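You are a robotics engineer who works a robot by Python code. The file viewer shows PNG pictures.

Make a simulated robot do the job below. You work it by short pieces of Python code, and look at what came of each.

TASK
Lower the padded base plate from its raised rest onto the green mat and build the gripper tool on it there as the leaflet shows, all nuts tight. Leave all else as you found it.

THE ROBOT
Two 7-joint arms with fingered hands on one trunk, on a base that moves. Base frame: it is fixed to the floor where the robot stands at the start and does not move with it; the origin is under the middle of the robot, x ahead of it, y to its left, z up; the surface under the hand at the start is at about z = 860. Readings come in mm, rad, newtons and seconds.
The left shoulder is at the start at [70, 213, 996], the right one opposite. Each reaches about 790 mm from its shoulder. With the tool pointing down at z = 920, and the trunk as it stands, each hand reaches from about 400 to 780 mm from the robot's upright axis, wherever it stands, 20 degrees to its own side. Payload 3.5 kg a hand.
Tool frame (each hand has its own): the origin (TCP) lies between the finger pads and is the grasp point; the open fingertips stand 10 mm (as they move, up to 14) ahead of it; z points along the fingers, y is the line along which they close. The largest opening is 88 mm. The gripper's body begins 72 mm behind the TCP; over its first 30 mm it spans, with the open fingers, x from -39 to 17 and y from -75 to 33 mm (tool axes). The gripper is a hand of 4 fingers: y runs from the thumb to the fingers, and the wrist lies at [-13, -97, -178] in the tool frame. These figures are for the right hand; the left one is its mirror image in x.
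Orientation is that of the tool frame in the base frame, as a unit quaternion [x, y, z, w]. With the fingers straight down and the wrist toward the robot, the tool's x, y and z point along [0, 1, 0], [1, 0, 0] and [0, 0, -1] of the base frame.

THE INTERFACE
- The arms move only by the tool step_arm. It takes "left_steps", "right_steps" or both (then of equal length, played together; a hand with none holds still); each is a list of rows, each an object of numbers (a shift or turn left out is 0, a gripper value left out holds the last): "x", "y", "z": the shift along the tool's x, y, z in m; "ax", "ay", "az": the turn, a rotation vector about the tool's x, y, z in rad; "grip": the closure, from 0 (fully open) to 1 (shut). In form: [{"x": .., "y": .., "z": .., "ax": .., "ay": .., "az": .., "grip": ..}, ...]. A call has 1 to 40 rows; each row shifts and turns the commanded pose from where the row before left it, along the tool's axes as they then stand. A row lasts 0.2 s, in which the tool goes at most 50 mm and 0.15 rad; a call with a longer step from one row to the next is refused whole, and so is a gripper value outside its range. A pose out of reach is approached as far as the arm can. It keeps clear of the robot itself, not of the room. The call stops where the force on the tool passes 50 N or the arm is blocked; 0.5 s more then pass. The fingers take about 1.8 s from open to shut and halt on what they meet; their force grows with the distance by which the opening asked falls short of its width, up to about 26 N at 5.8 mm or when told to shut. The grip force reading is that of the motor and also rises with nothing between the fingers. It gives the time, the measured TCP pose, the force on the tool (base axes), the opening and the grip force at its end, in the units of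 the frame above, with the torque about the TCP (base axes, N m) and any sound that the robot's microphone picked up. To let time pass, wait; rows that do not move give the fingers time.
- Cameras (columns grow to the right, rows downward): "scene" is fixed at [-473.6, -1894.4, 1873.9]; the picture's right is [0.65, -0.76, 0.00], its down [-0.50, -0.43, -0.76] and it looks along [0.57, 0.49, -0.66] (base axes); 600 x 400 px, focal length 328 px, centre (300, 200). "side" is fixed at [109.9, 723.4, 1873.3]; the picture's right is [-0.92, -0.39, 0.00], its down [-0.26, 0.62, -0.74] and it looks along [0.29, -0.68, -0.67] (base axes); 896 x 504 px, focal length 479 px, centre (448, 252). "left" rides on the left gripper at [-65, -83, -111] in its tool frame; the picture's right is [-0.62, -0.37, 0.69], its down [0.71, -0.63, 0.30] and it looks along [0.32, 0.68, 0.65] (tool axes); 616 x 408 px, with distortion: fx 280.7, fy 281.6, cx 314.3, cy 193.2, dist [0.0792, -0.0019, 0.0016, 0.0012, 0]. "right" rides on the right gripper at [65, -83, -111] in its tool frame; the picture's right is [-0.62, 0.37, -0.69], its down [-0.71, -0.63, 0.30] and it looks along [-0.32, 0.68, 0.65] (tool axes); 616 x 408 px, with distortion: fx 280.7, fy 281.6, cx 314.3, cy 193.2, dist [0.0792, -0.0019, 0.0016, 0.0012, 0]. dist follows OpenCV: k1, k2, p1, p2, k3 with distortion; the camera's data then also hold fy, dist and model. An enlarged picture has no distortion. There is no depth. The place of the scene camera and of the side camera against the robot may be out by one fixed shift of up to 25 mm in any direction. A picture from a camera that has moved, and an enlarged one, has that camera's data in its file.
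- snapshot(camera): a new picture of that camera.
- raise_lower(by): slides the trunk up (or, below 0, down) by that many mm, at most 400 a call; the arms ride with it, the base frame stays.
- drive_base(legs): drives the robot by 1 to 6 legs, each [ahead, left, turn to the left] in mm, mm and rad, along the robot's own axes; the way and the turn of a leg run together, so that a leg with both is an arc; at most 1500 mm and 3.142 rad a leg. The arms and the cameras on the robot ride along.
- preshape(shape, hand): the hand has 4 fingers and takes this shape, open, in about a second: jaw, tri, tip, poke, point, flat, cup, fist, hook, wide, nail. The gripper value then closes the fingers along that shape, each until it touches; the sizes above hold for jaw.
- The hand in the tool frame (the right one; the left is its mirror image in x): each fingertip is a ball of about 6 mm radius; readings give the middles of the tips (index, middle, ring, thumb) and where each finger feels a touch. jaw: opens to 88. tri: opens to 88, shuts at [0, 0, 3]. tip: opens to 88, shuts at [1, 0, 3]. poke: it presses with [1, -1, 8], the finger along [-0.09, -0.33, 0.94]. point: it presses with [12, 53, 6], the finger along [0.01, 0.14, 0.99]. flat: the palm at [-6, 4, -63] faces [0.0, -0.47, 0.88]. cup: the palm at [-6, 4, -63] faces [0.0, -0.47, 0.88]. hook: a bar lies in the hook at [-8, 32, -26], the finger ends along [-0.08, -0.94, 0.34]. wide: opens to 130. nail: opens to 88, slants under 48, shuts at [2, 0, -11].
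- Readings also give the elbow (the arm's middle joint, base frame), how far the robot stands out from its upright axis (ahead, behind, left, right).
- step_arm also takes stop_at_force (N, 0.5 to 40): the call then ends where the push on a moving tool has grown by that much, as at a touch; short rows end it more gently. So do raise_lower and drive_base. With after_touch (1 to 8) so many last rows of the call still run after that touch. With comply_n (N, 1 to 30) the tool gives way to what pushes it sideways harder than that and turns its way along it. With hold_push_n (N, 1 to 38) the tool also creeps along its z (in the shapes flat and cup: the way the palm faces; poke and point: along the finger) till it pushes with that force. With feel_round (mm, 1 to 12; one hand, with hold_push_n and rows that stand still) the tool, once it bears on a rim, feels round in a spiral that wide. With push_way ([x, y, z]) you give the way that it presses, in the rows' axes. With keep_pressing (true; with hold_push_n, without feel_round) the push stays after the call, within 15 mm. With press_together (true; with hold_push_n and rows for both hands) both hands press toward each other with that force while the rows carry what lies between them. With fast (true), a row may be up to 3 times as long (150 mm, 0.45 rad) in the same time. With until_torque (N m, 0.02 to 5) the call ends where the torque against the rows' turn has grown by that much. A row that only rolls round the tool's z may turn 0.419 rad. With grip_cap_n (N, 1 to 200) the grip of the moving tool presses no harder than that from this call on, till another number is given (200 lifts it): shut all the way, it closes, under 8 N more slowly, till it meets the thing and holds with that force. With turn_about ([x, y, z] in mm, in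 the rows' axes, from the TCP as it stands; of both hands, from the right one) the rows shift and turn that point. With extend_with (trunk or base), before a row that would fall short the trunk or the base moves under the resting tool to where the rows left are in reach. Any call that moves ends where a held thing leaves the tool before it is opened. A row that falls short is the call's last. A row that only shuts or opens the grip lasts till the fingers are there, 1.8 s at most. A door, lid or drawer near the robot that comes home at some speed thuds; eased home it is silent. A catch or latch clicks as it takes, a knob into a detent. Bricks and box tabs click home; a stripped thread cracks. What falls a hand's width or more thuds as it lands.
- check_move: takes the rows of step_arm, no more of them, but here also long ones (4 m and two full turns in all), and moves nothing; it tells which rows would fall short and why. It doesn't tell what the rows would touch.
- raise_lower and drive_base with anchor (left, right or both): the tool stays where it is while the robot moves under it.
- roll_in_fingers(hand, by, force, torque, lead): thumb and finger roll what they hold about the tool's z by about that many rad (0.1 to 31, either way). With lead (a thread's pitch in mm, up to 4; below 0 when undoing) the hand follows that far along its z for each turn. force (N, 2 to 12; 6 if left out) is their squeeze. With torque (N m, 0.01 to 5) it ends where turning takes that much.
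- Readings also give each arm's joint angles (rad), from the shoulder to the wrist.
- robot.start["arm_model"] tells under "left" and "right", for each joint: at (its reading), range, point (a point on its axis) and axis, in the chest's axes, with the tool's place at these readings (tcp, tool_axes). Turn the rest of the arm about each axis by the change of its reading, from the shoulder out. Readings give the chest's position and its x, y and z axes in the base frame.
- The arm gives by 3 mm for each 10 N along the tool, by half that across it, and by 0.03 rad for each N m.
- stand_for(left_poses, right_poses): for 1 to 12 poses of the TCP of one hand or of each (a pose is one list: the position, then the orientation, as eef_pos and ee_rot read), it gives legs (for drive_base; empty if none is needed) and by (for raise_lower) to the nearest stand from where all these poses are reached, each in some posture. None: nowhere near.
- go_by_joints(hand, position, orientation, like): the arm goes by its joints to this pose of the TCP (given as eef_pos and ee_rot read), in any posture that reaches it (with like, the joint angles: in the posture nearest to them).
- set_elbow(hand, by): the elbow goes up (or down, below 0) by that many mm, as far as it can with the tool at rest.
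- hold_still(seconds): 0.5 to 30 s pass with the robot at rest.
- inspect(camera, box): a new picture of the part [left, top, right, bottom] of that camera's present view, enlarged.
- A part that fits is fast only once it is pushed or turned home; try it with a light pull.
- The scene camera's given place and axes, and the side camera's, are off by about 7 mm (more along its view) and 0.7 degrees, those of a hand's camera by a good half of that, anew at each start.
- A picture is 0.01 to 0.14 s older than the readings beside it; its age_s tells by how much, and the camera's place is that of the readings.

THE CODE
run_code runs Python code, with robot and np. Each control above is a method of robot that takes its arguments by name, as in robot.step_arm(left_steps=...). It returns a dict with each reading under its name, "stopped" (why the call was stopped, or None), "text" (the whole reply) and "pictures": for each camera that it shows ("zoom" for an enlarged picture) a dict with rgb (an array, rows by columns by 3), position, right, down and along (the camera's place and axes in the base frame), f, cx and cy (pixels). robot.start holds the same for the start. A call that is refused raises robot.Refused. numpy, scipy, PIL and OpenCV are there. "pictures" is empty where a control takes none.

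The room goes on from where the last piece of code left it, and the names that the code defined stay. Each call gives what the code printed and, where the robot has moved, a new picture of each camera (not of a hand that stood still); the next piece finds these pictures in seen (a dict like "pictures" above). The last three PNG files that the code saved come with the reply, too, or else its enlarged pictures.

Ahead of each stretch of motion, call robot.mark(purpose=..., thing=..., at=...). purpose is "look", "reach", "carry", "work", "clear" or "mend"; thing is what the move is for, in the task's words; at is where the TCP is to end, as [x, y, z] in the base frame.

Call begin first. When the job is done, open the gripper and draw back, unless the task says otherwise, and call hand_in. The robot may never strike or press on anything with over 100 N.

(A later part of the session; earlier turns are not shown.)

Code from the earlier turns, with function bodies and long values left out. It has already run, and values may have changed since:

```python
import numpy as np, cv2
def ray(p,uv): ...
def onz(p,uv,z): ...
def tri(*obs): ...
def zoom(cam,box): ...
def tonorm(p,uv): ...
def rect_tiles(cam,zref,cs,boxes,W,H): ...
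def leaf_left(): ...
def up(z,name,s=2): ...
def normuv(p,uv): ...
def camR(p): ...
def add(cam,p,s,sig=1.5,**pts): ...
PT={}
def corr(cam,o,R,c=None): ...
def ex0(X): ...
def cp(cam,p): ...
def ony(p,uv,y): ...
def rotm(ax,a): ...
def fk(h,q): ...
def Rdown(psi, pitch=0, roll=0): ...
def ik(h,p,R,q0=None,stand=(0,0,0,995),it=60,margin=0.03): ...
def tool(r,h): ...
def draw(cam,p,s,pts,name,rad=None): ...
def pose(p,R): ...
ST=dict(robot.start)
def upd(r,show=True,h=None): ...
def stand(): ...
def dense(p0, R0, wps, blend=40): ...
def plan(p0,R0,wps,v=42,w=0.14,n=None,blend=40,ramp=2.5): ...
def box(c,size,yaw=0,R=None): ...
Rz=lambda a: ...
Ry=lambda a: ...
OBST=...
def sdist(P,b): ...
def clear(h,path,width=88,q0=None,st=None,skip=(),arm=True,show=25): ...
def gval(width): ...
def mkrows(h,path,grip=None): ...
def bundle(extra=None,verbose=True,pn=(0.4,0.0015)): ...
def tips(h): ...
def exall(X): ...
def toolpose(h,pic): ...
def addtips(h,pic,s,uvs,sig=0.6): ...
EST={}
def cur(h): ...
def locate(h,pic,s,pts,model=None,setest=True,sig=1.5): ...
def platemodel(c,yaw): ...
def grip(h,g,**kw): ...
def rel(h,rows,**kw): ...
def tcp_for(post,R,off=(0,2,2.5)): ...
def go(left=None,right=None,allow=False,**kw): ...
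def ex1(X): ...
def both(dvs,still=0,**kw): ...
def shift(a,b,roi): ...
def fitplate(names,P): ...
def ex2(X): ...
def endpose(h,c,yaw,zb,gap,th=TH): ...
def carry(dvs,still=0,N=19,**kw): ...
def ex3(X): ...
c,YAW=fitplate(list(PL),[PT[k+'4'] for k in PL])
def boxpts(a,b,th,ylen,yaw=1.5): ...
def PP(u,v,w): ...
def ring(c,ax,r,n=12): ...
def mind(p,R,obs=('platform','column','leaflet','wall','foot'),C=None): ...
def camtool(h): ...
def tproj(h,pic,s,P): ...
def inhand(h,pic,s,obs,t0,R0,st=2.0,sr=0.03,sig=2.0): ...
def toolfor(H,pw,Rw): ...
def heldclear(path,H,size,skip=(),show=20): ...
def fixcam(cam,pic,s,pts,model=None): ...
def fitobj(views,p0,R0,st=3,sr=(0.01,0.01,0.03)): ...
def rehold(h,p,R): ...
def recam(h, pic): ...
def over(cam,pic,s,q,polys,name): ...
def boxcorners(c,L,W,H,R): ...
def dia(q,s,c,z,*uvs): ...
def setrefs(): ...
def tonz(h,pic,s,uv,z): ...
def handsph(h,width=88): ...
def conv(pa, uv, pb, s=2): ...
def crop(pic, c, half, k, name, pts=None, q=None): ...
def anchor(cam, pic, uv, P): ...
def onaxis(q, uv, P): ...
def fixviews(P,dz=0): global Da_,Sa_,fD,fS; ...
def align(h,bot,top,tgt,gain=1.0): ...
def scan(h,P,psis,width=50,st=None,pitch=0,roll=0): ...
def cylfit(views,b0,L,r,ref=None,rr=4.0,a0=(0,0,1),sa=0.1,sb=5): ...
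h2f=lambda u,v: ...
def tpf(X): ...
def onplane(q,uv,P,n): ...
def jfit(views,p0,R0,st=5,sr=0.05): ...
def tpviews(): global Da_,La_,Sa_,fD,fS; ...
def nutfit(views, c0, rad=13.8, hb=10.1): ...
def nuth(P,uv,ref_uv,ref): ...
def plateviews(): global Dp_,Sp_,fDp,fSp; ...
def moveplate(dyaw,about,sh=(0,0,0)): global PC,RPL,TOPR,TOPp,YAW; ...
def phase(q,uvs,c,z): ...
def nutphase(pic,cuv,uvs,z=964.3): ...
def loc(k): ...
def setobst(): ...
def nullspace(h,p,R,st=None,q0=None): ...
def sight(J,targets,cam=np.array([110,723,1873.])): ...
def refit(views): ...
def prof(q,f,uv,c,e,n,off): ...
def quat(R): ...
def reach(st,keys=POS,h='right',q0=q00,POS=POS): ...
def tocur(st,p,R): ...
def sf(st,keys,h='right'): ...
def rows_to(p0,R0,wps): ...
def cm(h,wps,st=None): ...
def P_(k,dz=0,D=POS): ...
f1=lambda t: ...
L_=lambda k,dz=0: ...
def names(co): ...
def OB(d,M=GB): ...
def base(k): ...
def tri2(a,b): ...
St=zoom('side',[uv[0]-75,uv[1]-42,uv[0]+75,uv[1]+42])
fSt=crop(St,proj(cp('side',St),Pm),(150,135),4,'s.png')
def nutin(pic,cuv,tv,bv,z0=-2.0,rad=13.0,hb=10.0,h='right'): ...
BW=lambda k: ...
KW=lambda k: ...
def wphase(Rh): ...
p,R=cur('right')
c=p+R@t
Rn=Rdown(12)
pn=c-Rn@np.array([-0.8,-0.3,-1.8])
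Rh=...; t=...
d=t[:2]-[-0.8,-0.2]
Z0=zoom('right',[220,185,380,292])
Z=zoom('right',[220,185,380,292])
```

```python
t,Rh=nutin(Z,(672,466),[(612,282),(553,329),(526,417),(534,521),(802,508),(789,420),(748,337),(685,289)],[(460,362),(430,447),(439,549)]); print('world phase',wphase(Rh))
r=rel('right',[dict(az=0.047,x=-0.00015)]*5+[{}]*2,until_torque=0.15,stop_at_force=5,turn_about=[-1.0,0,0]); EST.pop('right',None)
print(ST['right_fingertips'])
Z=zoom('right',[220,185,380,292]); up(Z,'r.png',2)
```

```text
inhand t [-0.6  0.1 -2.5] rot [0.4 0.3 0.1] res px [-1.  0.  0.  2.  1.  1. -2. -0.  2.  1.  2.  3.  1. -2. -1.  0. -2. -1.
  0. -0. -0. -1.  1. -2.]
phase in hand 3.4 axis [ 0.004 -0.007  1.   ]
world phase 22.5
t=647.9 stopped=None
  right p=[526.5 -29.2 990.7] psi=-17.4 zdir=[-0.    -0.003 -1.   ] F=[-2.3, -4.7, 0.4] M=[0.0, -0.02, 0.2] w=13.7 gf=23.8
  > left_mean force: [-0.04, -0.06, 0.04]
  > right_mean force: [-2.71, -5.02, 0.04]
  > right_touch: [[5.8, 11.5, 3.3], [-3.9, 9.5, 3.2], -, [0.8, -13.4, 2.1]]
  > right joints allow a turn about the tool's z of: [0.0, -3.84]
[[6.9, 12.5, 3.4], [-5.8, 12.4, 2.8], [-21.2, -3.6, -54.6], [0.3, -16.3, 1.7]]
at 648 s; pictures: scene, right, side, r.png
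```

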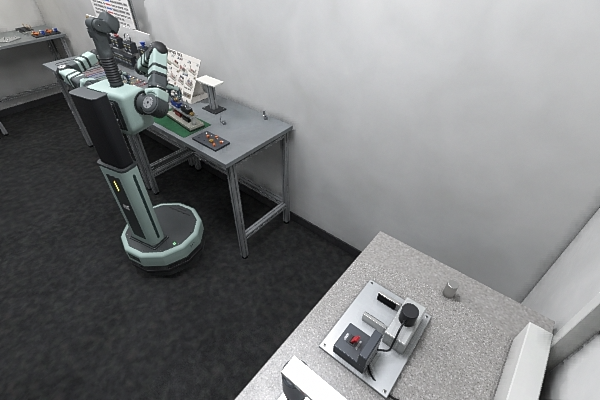

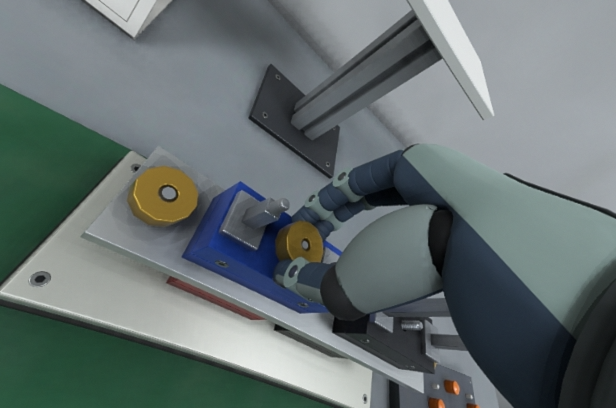

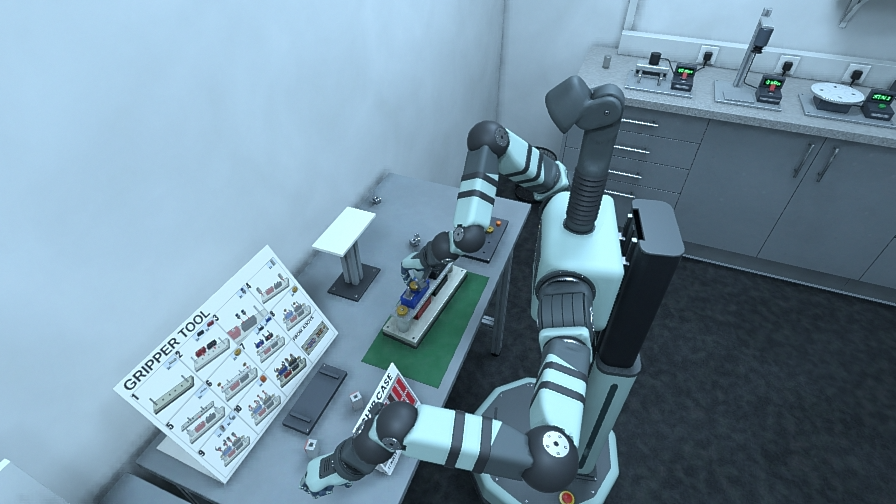

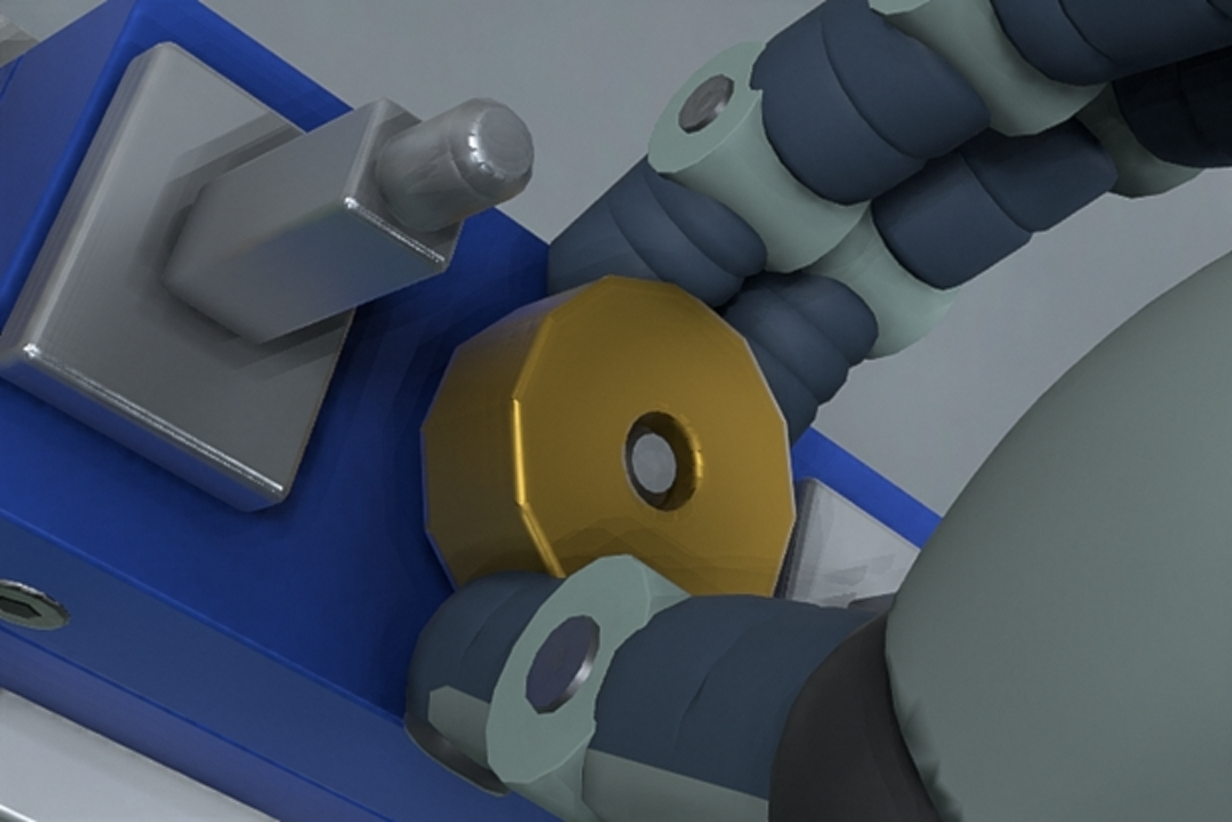

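```python
r=grip('right',gval(33))
Z=zoom('right',[220,185,380,292]); up(Z,'r.png',2)
```

```text
t=649.8 stopped=None
  right p=[527.5 -28.2 991.2] psi=-17.4 zdir=[ 0.001 -0.004 -1.   ] F=[0.0, 0.5, 0.2] M=[0.0, -0.01, 0.02] w=33.8 gf=0.0
  > left_mean force: [-0.06, 0.06, 0.1]
  > right_mean force: [-0.37, -1.54, 0.06]
  > right joints allow a turn about the tool's z of: [0.0, -3.84]
  tips [[6.8, 23.4, 2.8], [-7.6, 22.8, 2.4], [-20.6, -6.1, -47.6], [0.6, -24.1, 3.3]]
at 650 s; pictures: scene, right, side, r.png
```

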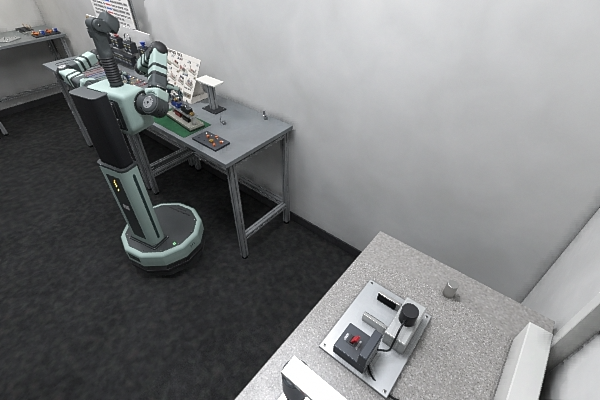

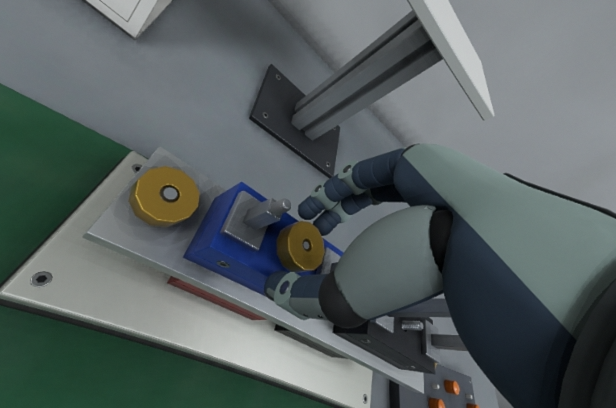

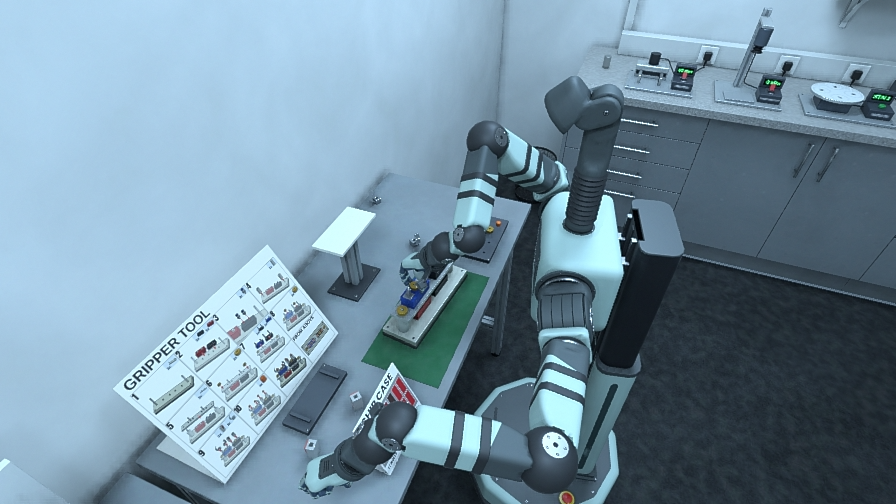

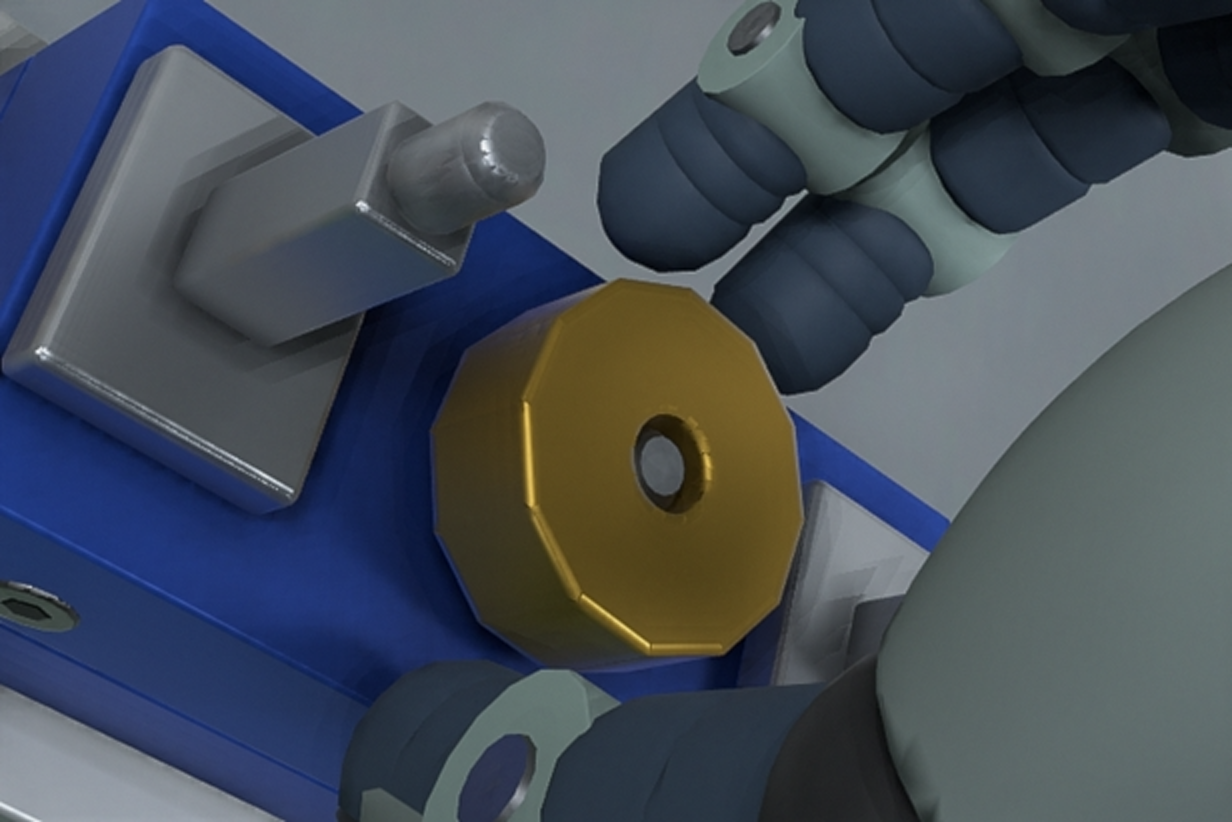

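```python
t,Rh=nutin(Z,(673,464),[(619,278),(559,317),(527,402),(532,506),(579,597),(647,652),(723,653),(779,602),(803,518),(794,429),(753,346),(693,289)],[(467,352),(432,433),(437,533),(478,621)]); ph=wphase(Rh); print('world phase',ph)
p,R=cur('right'); c=p+R@t
ps=ph+15+1.5; Rn=Rdown(ps); pn=c-Rn@np.array([-0.8,-0.2,-2.0]); print(ps)
r=go(right=[(pn,Rn)],v=4,w=0.11,stop_at_force=3)
Z=zoom('right',[220,185,380,292]); up(Z,'r.png',2)
```

```text
inhand t [-0.6  0.4 -2.3] rot [ 0.5 -0.1  0.2] res px [-2. -0.  2.  2.  0.  1. -1. -1. -0. -1. -1.  2.  2.  1.  0. -0. -0.  1.
  0.  2. -0. -2.  0. -2. -2.  1. -0. -0. -0. -2. -1. -2.  3.  0.]
phase in hand 7.4 axis [-0.001 -0.009  1.   ]
world phase 5.2
21.7
t=652.1 stopped=None
  right p=[526.8 -27.4 992.1] psi=21.6 zdir=[-0.001  0.003 -1.   ] F=[-0.4, 0.3, 0.4] M=[-0.04, 0.0, 0.0] w=34.3 gf=0.0
  > right joints allow a turn about the tool's z of: [0.524, -3.316]
at 652 s; pictures: scene, right, side, r.png
```

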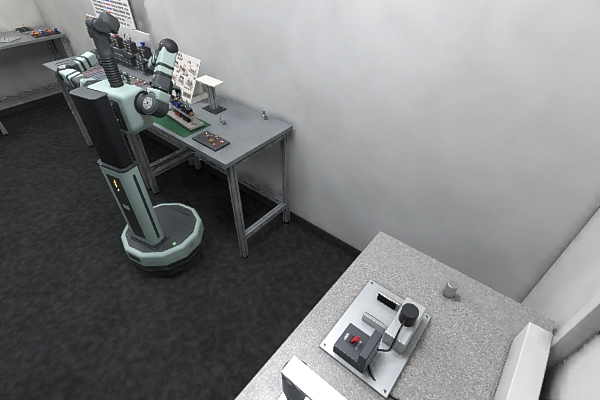

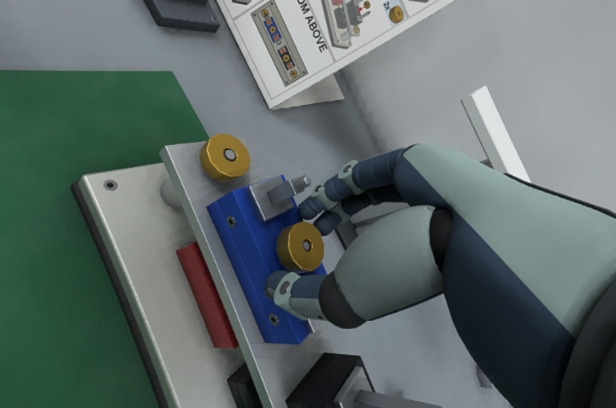

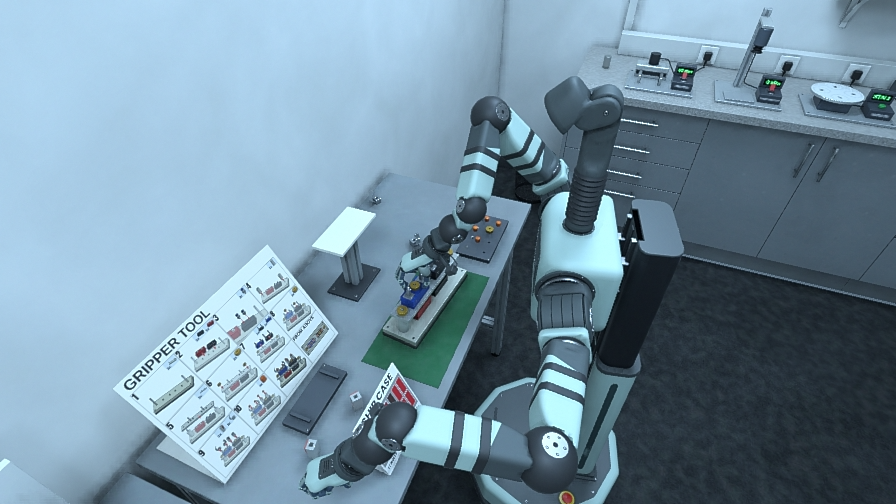

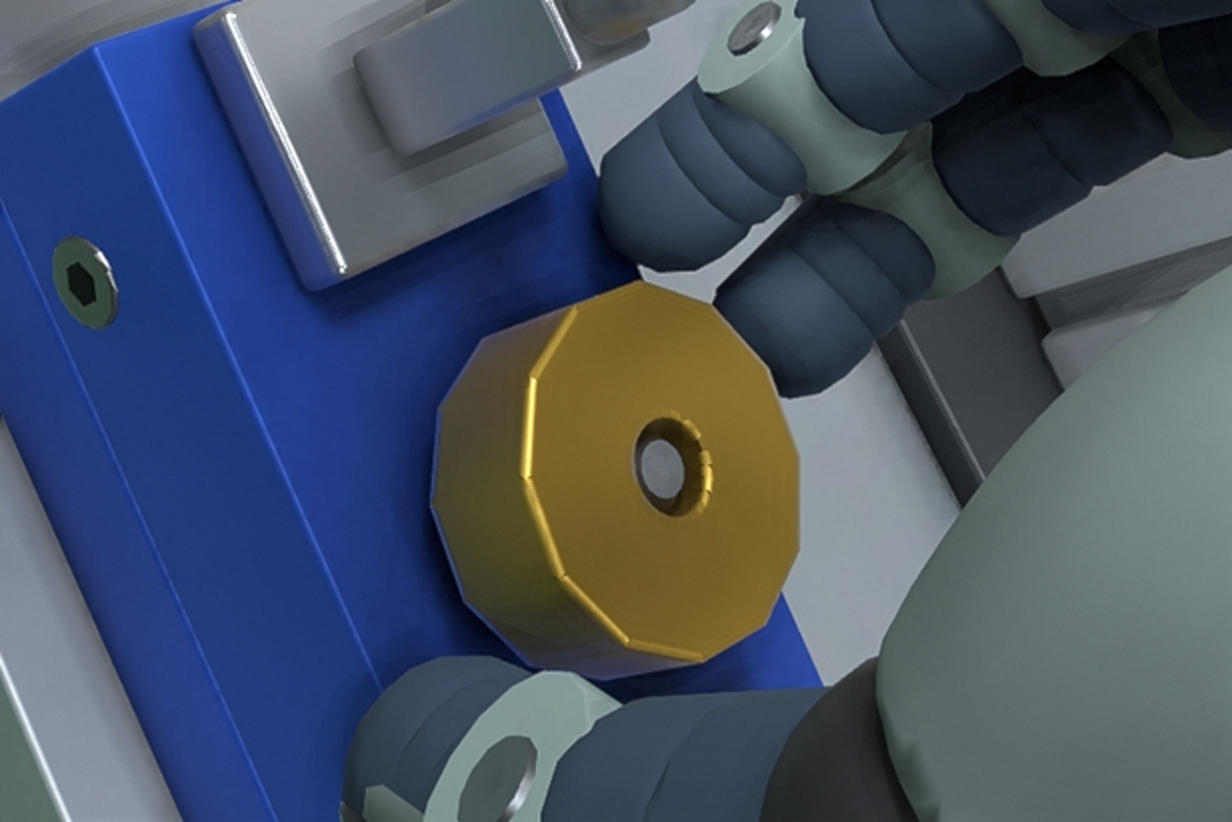

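```python
r=grip('right',gval(7),grip_cap_n=26)
r=rel('right',[dict(az=0.058)]*10+[{}]*2,until_torque=0.3,stop_at_force=5); EST.pop('right',None)
print(ST['right_fingertips'])
Z=zoom('right',[220,185,380,292]); up(Z,'r.png',2)
```

```text
t=653.4 stopped=None
  right p=[527.5 -26.9 991.3] psi=21.6 zdir=[-0.001  0.003 -1.   ] F=[-0.4, 1.8, 0.0] M=[0.02, 0.02, 0.01] w=16.4 gf=19.6
  > left_mean force: [-0.04, 0.19, -0.05]
  > right_mean force: [-0.39, 0.24, 0.17]
  > right_touch: [[6.4, 10.6, 3.6], [-8.1, 9.9, 2.7], -, [0.4, -12.5, 2.3]]
  > right joints allow a turn about the tool's z of: [0.524, -3.316]
  tips [[6.7, 12.8, 3.3], [-9.7, 12.5, 2.7], [-21.2, -6.0, -50.0], [2.8, -14.9, 1.8]]
t=656.4 stopped=stopped in row 11 (right hand): the force on the tool changed by as much as was asked; the commanded pose now lies on the row's line, as far along as the tool got
  right p=[528.5 -29.5 991.3] psi=-11.8 zdir=[-0.001  0.004 -1.   ] F=[-1.1, -1.7, -0.3] M=[0.02, 0.0, 0.12] w=15.0 gf=24.5
  > right_touch: [[0.7, 11.7, 3.2], [-6.0, 9.3, 2.2], -, [-1.2, -12.1, 1.4]]
  > right joints allow a turn about the tool's z of: [0.0, -3.84]
  > stopped in row 11 (right hand): the force on the tool changed by as much as was asked; the commanded pose now lies on the row's line, as far along as the tool got
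[[2.4, 14.0, 2.6], [-7.9, 11.9, 1.8], [-22.0, -3.6, -54.5], [-1.9, -16.3, 2.0]]
at 656 s; pictures: scene, right, side, r.png
```

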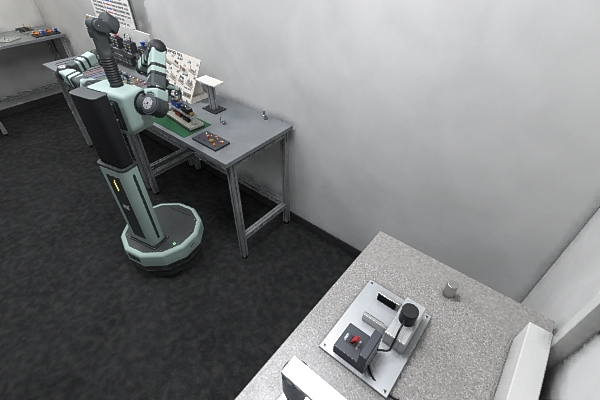

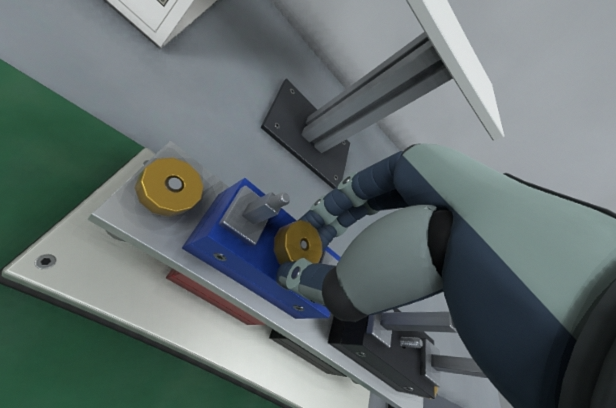

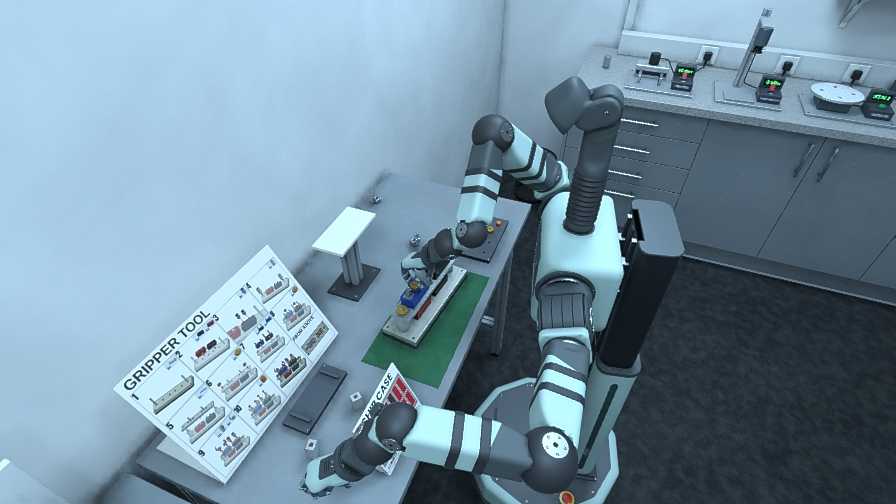

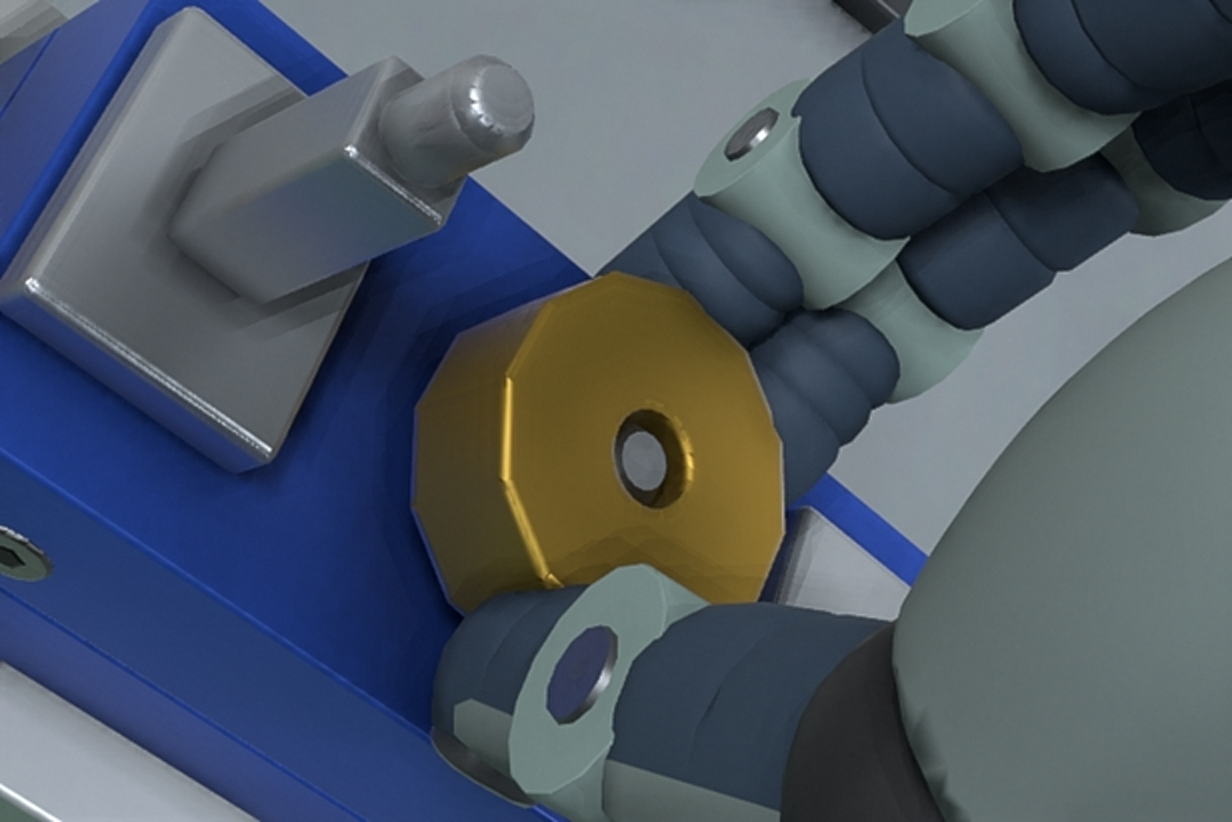

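```python
t,Rh=nutin(Z,(654,458),[(614,271),(547,299),(510,376),(507,480),(547,578),(786,530),(783,439),(750,352),(688,288)],[(458,336),(416,407),(411,507),(450,604)]); print('world phase',wphase(Rh))
fixviews(PP(0,58,108))
```

```text
inhand t [ 1.1 -0.6 -2.8] rot [ 0.5 -0.5  0.3] res px [-0. -1.  1. -1.  2.  1. -2. -0. -1. -1. -0.  1.  1.  2.  0. -1. -2. -1.
 -1.  2. -0. -1. -0.  1.  1.  1.  0. -1.]
phase in hand 13.0 axis [-0.009 -0.008  1.   ]
world phase 5.2
at 656 s; pictures: s.png, d.png
```

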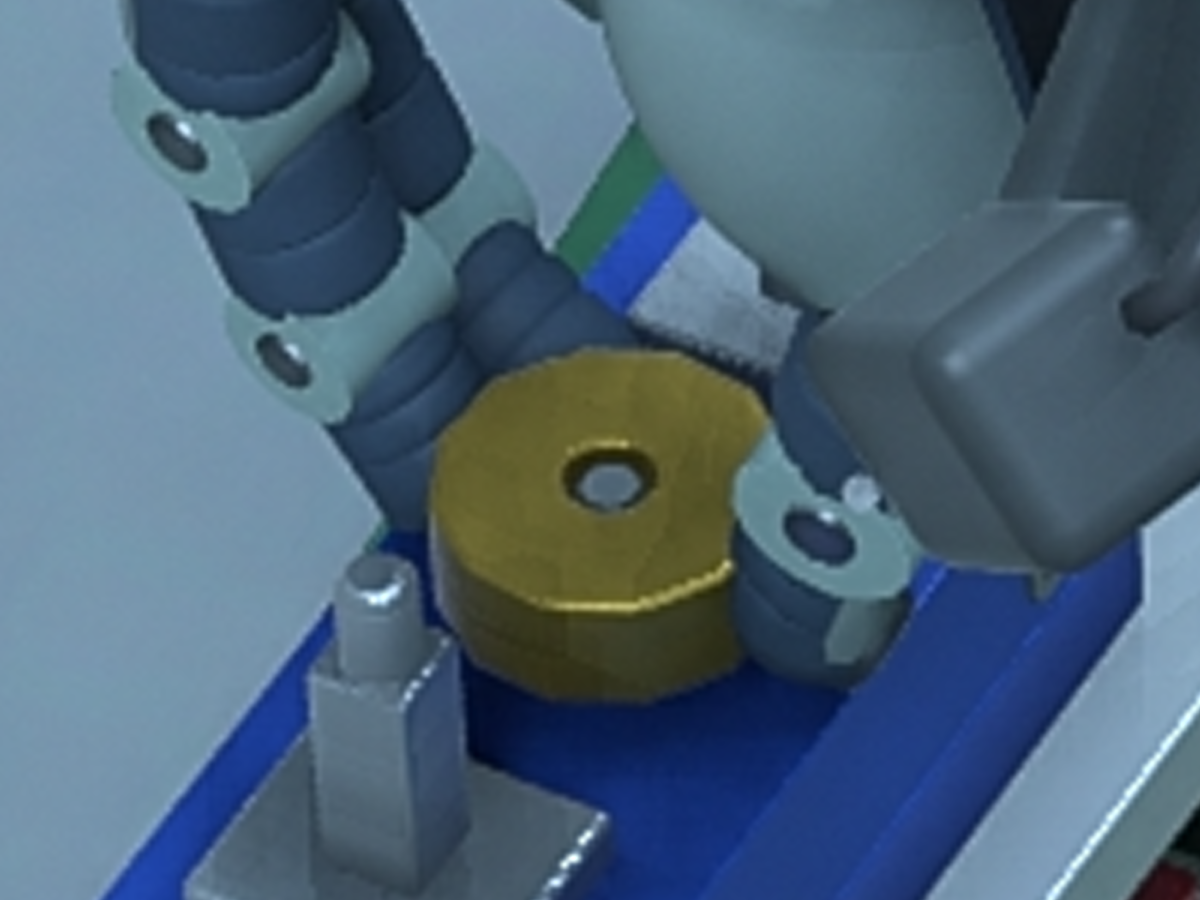

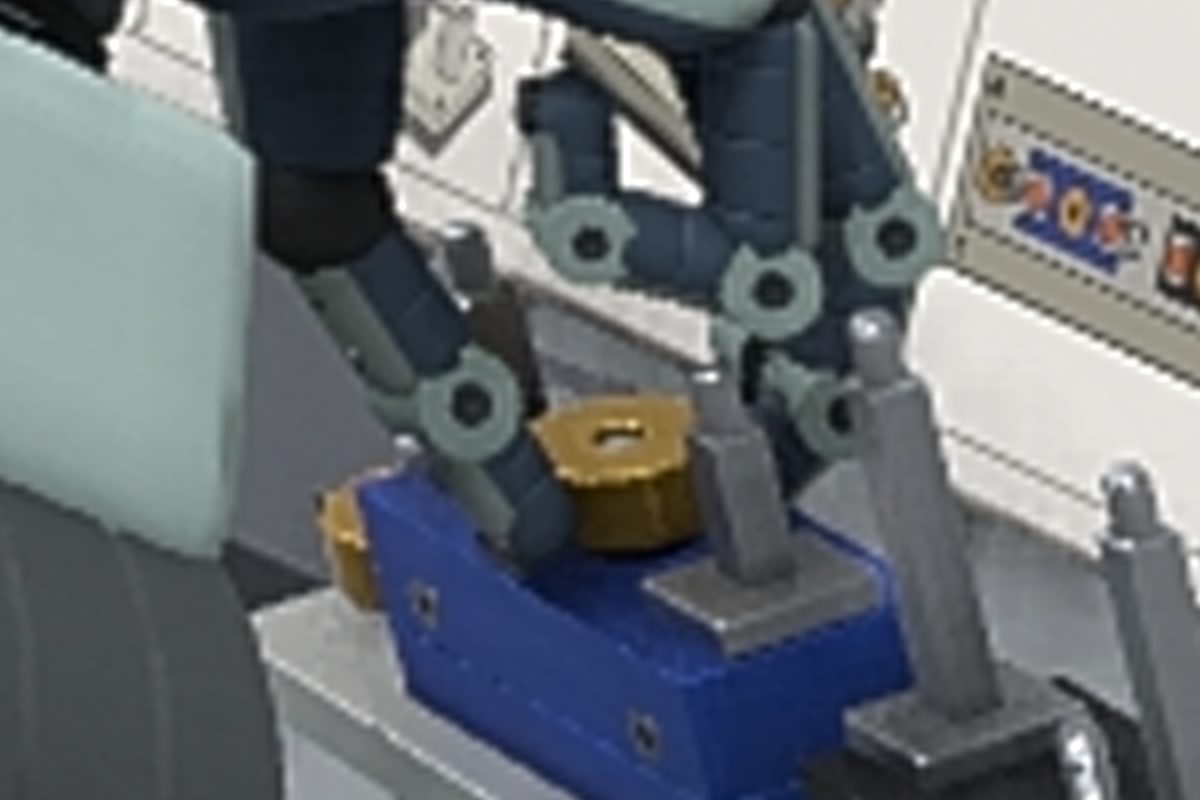

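```python
q=anchor('side',St,fSt(786,396),PT['n4'])
V=[onz(q,np.array(fSt(*uv)),888.5)-PT['n4'] for uv in [(690,403),(742,453),(792,459),(838,449),(870,428),(881,397),(866,366),(830,344),(782,337),(733,346),(700,371)]]
a=np.array([np.arctan2(v[1],v[0]) for v in V]); ph=np.degrees(np.angle(np.exp(12j*a).mean()))/12%30; print((np.degrees(a)%30).round(1),ph)
OBST['nutB']=box(PP(0,57.75,96.5),(25,25,13.5),YAW)
robot.mark(purpose='clear',thing='small nut on the blue block',at=PP(0,58,160).round(1).tolist())
r=grip('right',gval(36))
p,R=cur('right'); Rn=Rdown(95); pn=PT['n4']+[0,0,-2.0]
W=[(p+[0,0,62],R,25),(np.array([578,-100,1065.]),Rdown(20),60),(np.array([570,-270,1030.]),Rdown(70),70),(pn+[20,10,95],Rn,40),(pn+[0,0,42],Rn)]
path=plan(p,R,W); print(len(path)); clear('right',path,36); print(f1(cm('right',W+[(pn,Rn)])))
```

```text
[29.3 23.9 23.  22.7 21.6 22.4 22.8 22.1 22.  24.5 27.7] 23.684209532690435
t=657.9 stopped=None
  right p=[528.3 -29.  991.2] psi=-11.8 zdir=[ 0.001  0.006 -1.   ] F=[-0.4, 0.7, -0.7] M=[0.0, -0.02, -0.01] w=36.1 gf=0.1
  > left_mean force: [0.23, 0.13, -0.01]
  > right_mean force: [-0.33, -0.9, -0.3]
  > right joints allow a turn about the tool's z of: [0.0, -3.84]
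  tips [[6.7, 23.3, 4.5], [-6.9, 23.7, 4.0], [-20.8, -6.0, -47.1], [0.0, -25.1, 2.4]]
19
right ikerr 0.3 {'studL': (16, 'tip', 0), 'blueG': (18, 'tip', 0), 'BtipR': (16, 'curl', 0), 'nutB': (8, 'tip', 0)}
every row is in reach
at 658 s; pictures: scene, right, side
```

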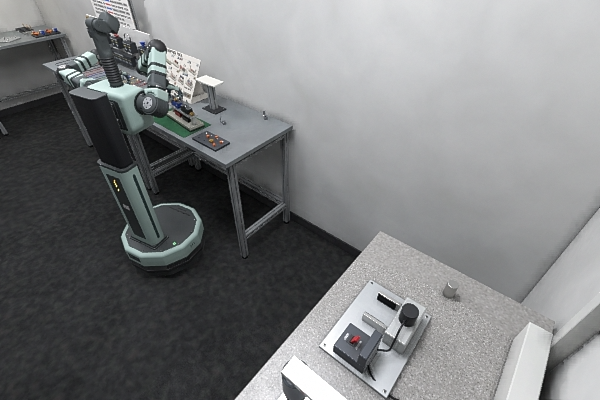

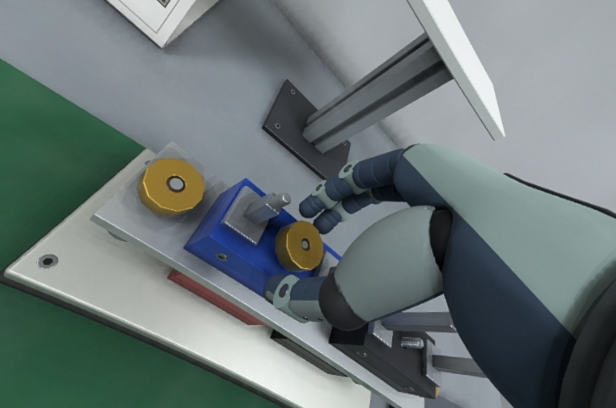

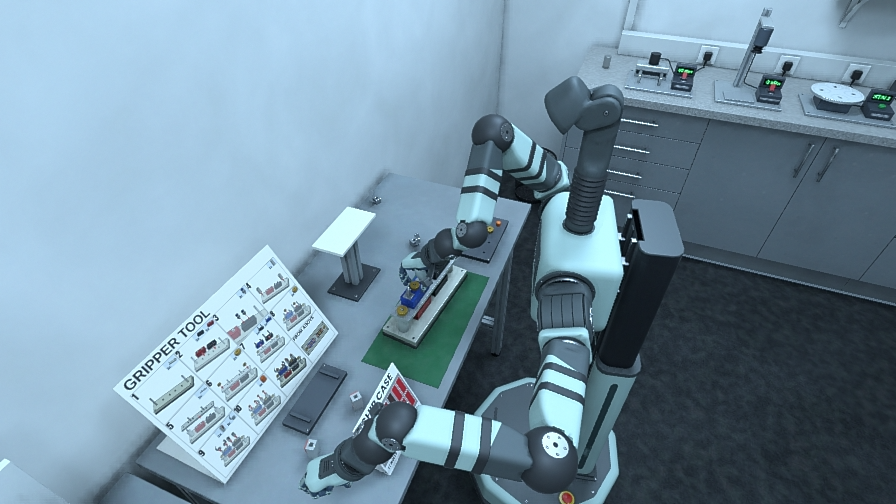

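```python
robot.mark(purpose='reach',thing='small nut',at=pn.round(1).tolist())
r=go(right=W)
r=upd(robot.preshape(shape='tip',hand='right'),True,'right')
Z=zoom('right',[150,190,370,400]); up(Z,'r.png',2)
```

```text
t=663.4 stopped=None
  right p=[ 462.6 -431.9  929.3] psi=94.8 zdir=[-0.004 -0.    -1.   ] F=[0.4, 0.3, 0.1] M=[-0.01, -0.03, -0.01] w=36.1 gf=0.0
  > right joints allow a turn about the tool's z of: [0.698, -0.349]
t=664.3 stopped=None
  right p=[ 462.7 -432.   929.4] psi=94.8 zdir=[-0.004 -0.    -1.   ] F=[-0.2, -0.3, 0.2] M=[-0.01, 0.0, 0.0] w=81.0 gf=0.1
at 664 s; pictures: scene, right, side, r.png
```

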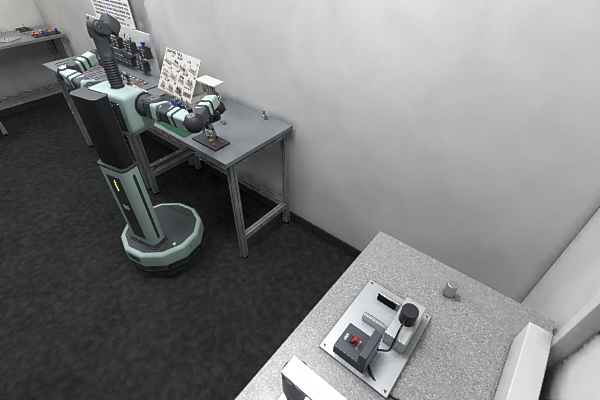

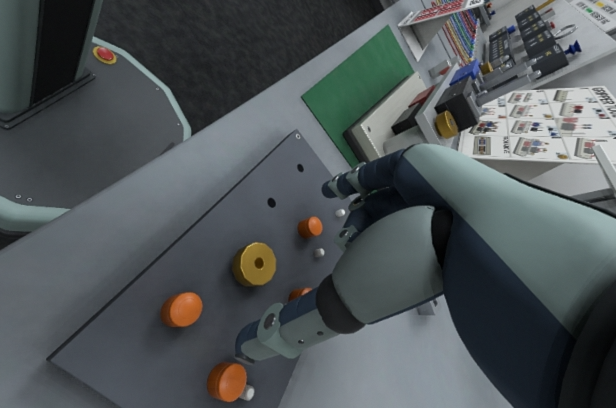

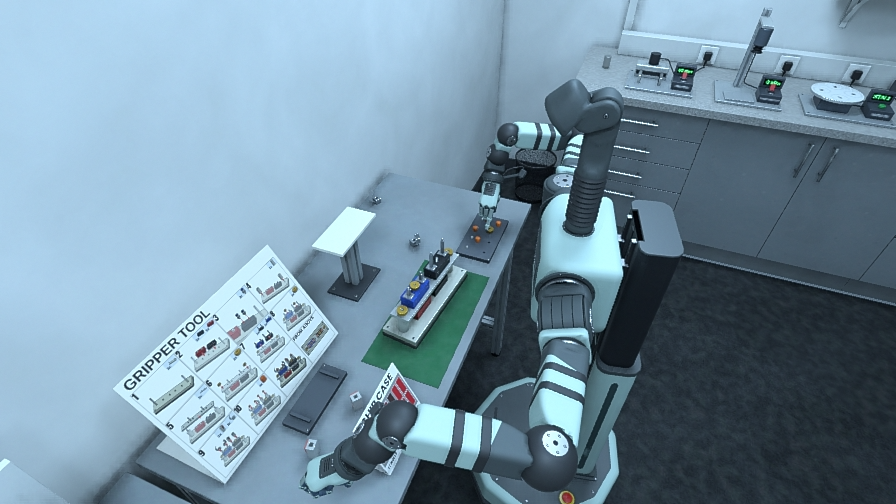

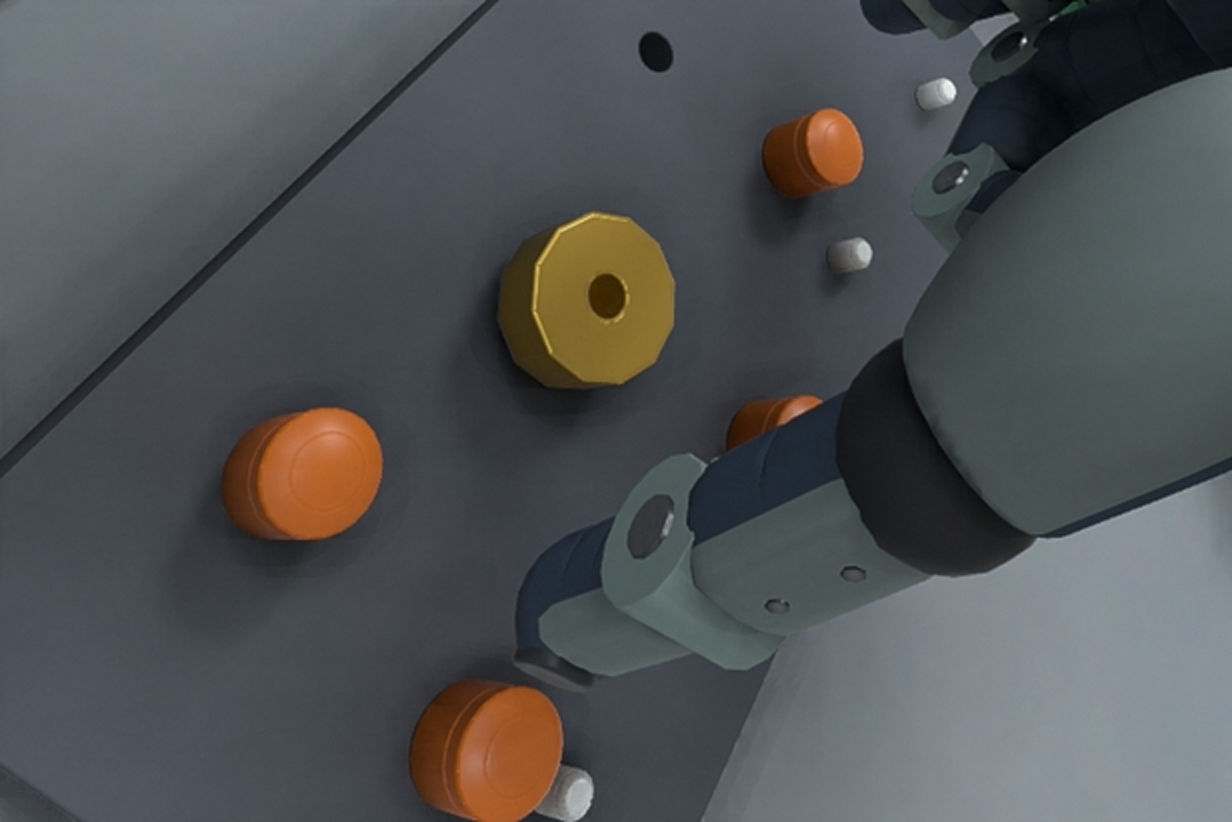

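```python
q=locate('right',Z,2,{'n4':(607,296),'c4':(332,473),'c1':(835,148),'c3':(519,753)})
ph=phase(q,[(593,212),(558,227),(537,263),(535,311),(552,356),(586,383),(623,382),(656,362),(674,322),(674,280),(657,242),(628,218)],PT['n4'],888.5); print(ph)
print('pin c3',onz(q,np.array((577,795))/2,881.2), 'c3',onz(q,np.array((519,753))/2,888.1),'c4',onz(q,np.array((332,473))/2,888.1))
ps=(ph+15)%30+60; Rn=Rdown(ps); pn=PT['n4']+[0,0,-2.0]-Rn@np.array([0.3,-0.5,0]); print(ps)
r=go(right=[(pn+[0,0,20],Rn,10),(pn,Rn)],gr=lambda u:gval(36),v=6,w=0.07,stop_at_force=3,allow=True); print(ST['right_fingertips'])
Z=zoom('right',[220,185,380,292]); up(Z,'r.png',2)
```

```text
right shift [-1.  -1.4  1.6] [ 0.09  0.   -0.02] res 1.9 tool [ 461.3 -432.3  930.8] reading [462.7, -432.0, 929.4]
[24.5 23.7 21.9 22.2 22.8 23.1 21.9 22.6 25.  25.3 26.  25.5] [13.2 13.6 13.4 13.1 13.2 13.3 12.8 12.9 12.6 12.7 12.8 12.9]
23.702972799598225
pin c3 [ 507.31040614 -483.97195907  881.2       ] c3 [ 492.08866212 -486.3574296   888.1       ] c4 [ 448.86284274 -477.5811868   888.1       ]
68.70297279959823
t=667.2 stopped=None
  right p=[ 466.2 -437.1  884.3] psi=68.7 zdir=[ 0.007  0.003 -1.   ] F=[0.2, -0.7, 1.1] M=[-0.02, 0.02, 0.0] w=34.4 gf=0.1
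  > right_touch: [-, -, -, [3.6, -27.9, 10.7]]
  > right joints allow a turn about the tool's z of: [0.524, -0.873]
[[0.0, 23.1, 2.7], [-7.4, -3.0, -40.7], [-21.4, -6.1, -46.1], [0.7, -24.1, 2.7]]
at 667 s; pictures: scene, right, side, r.png
```

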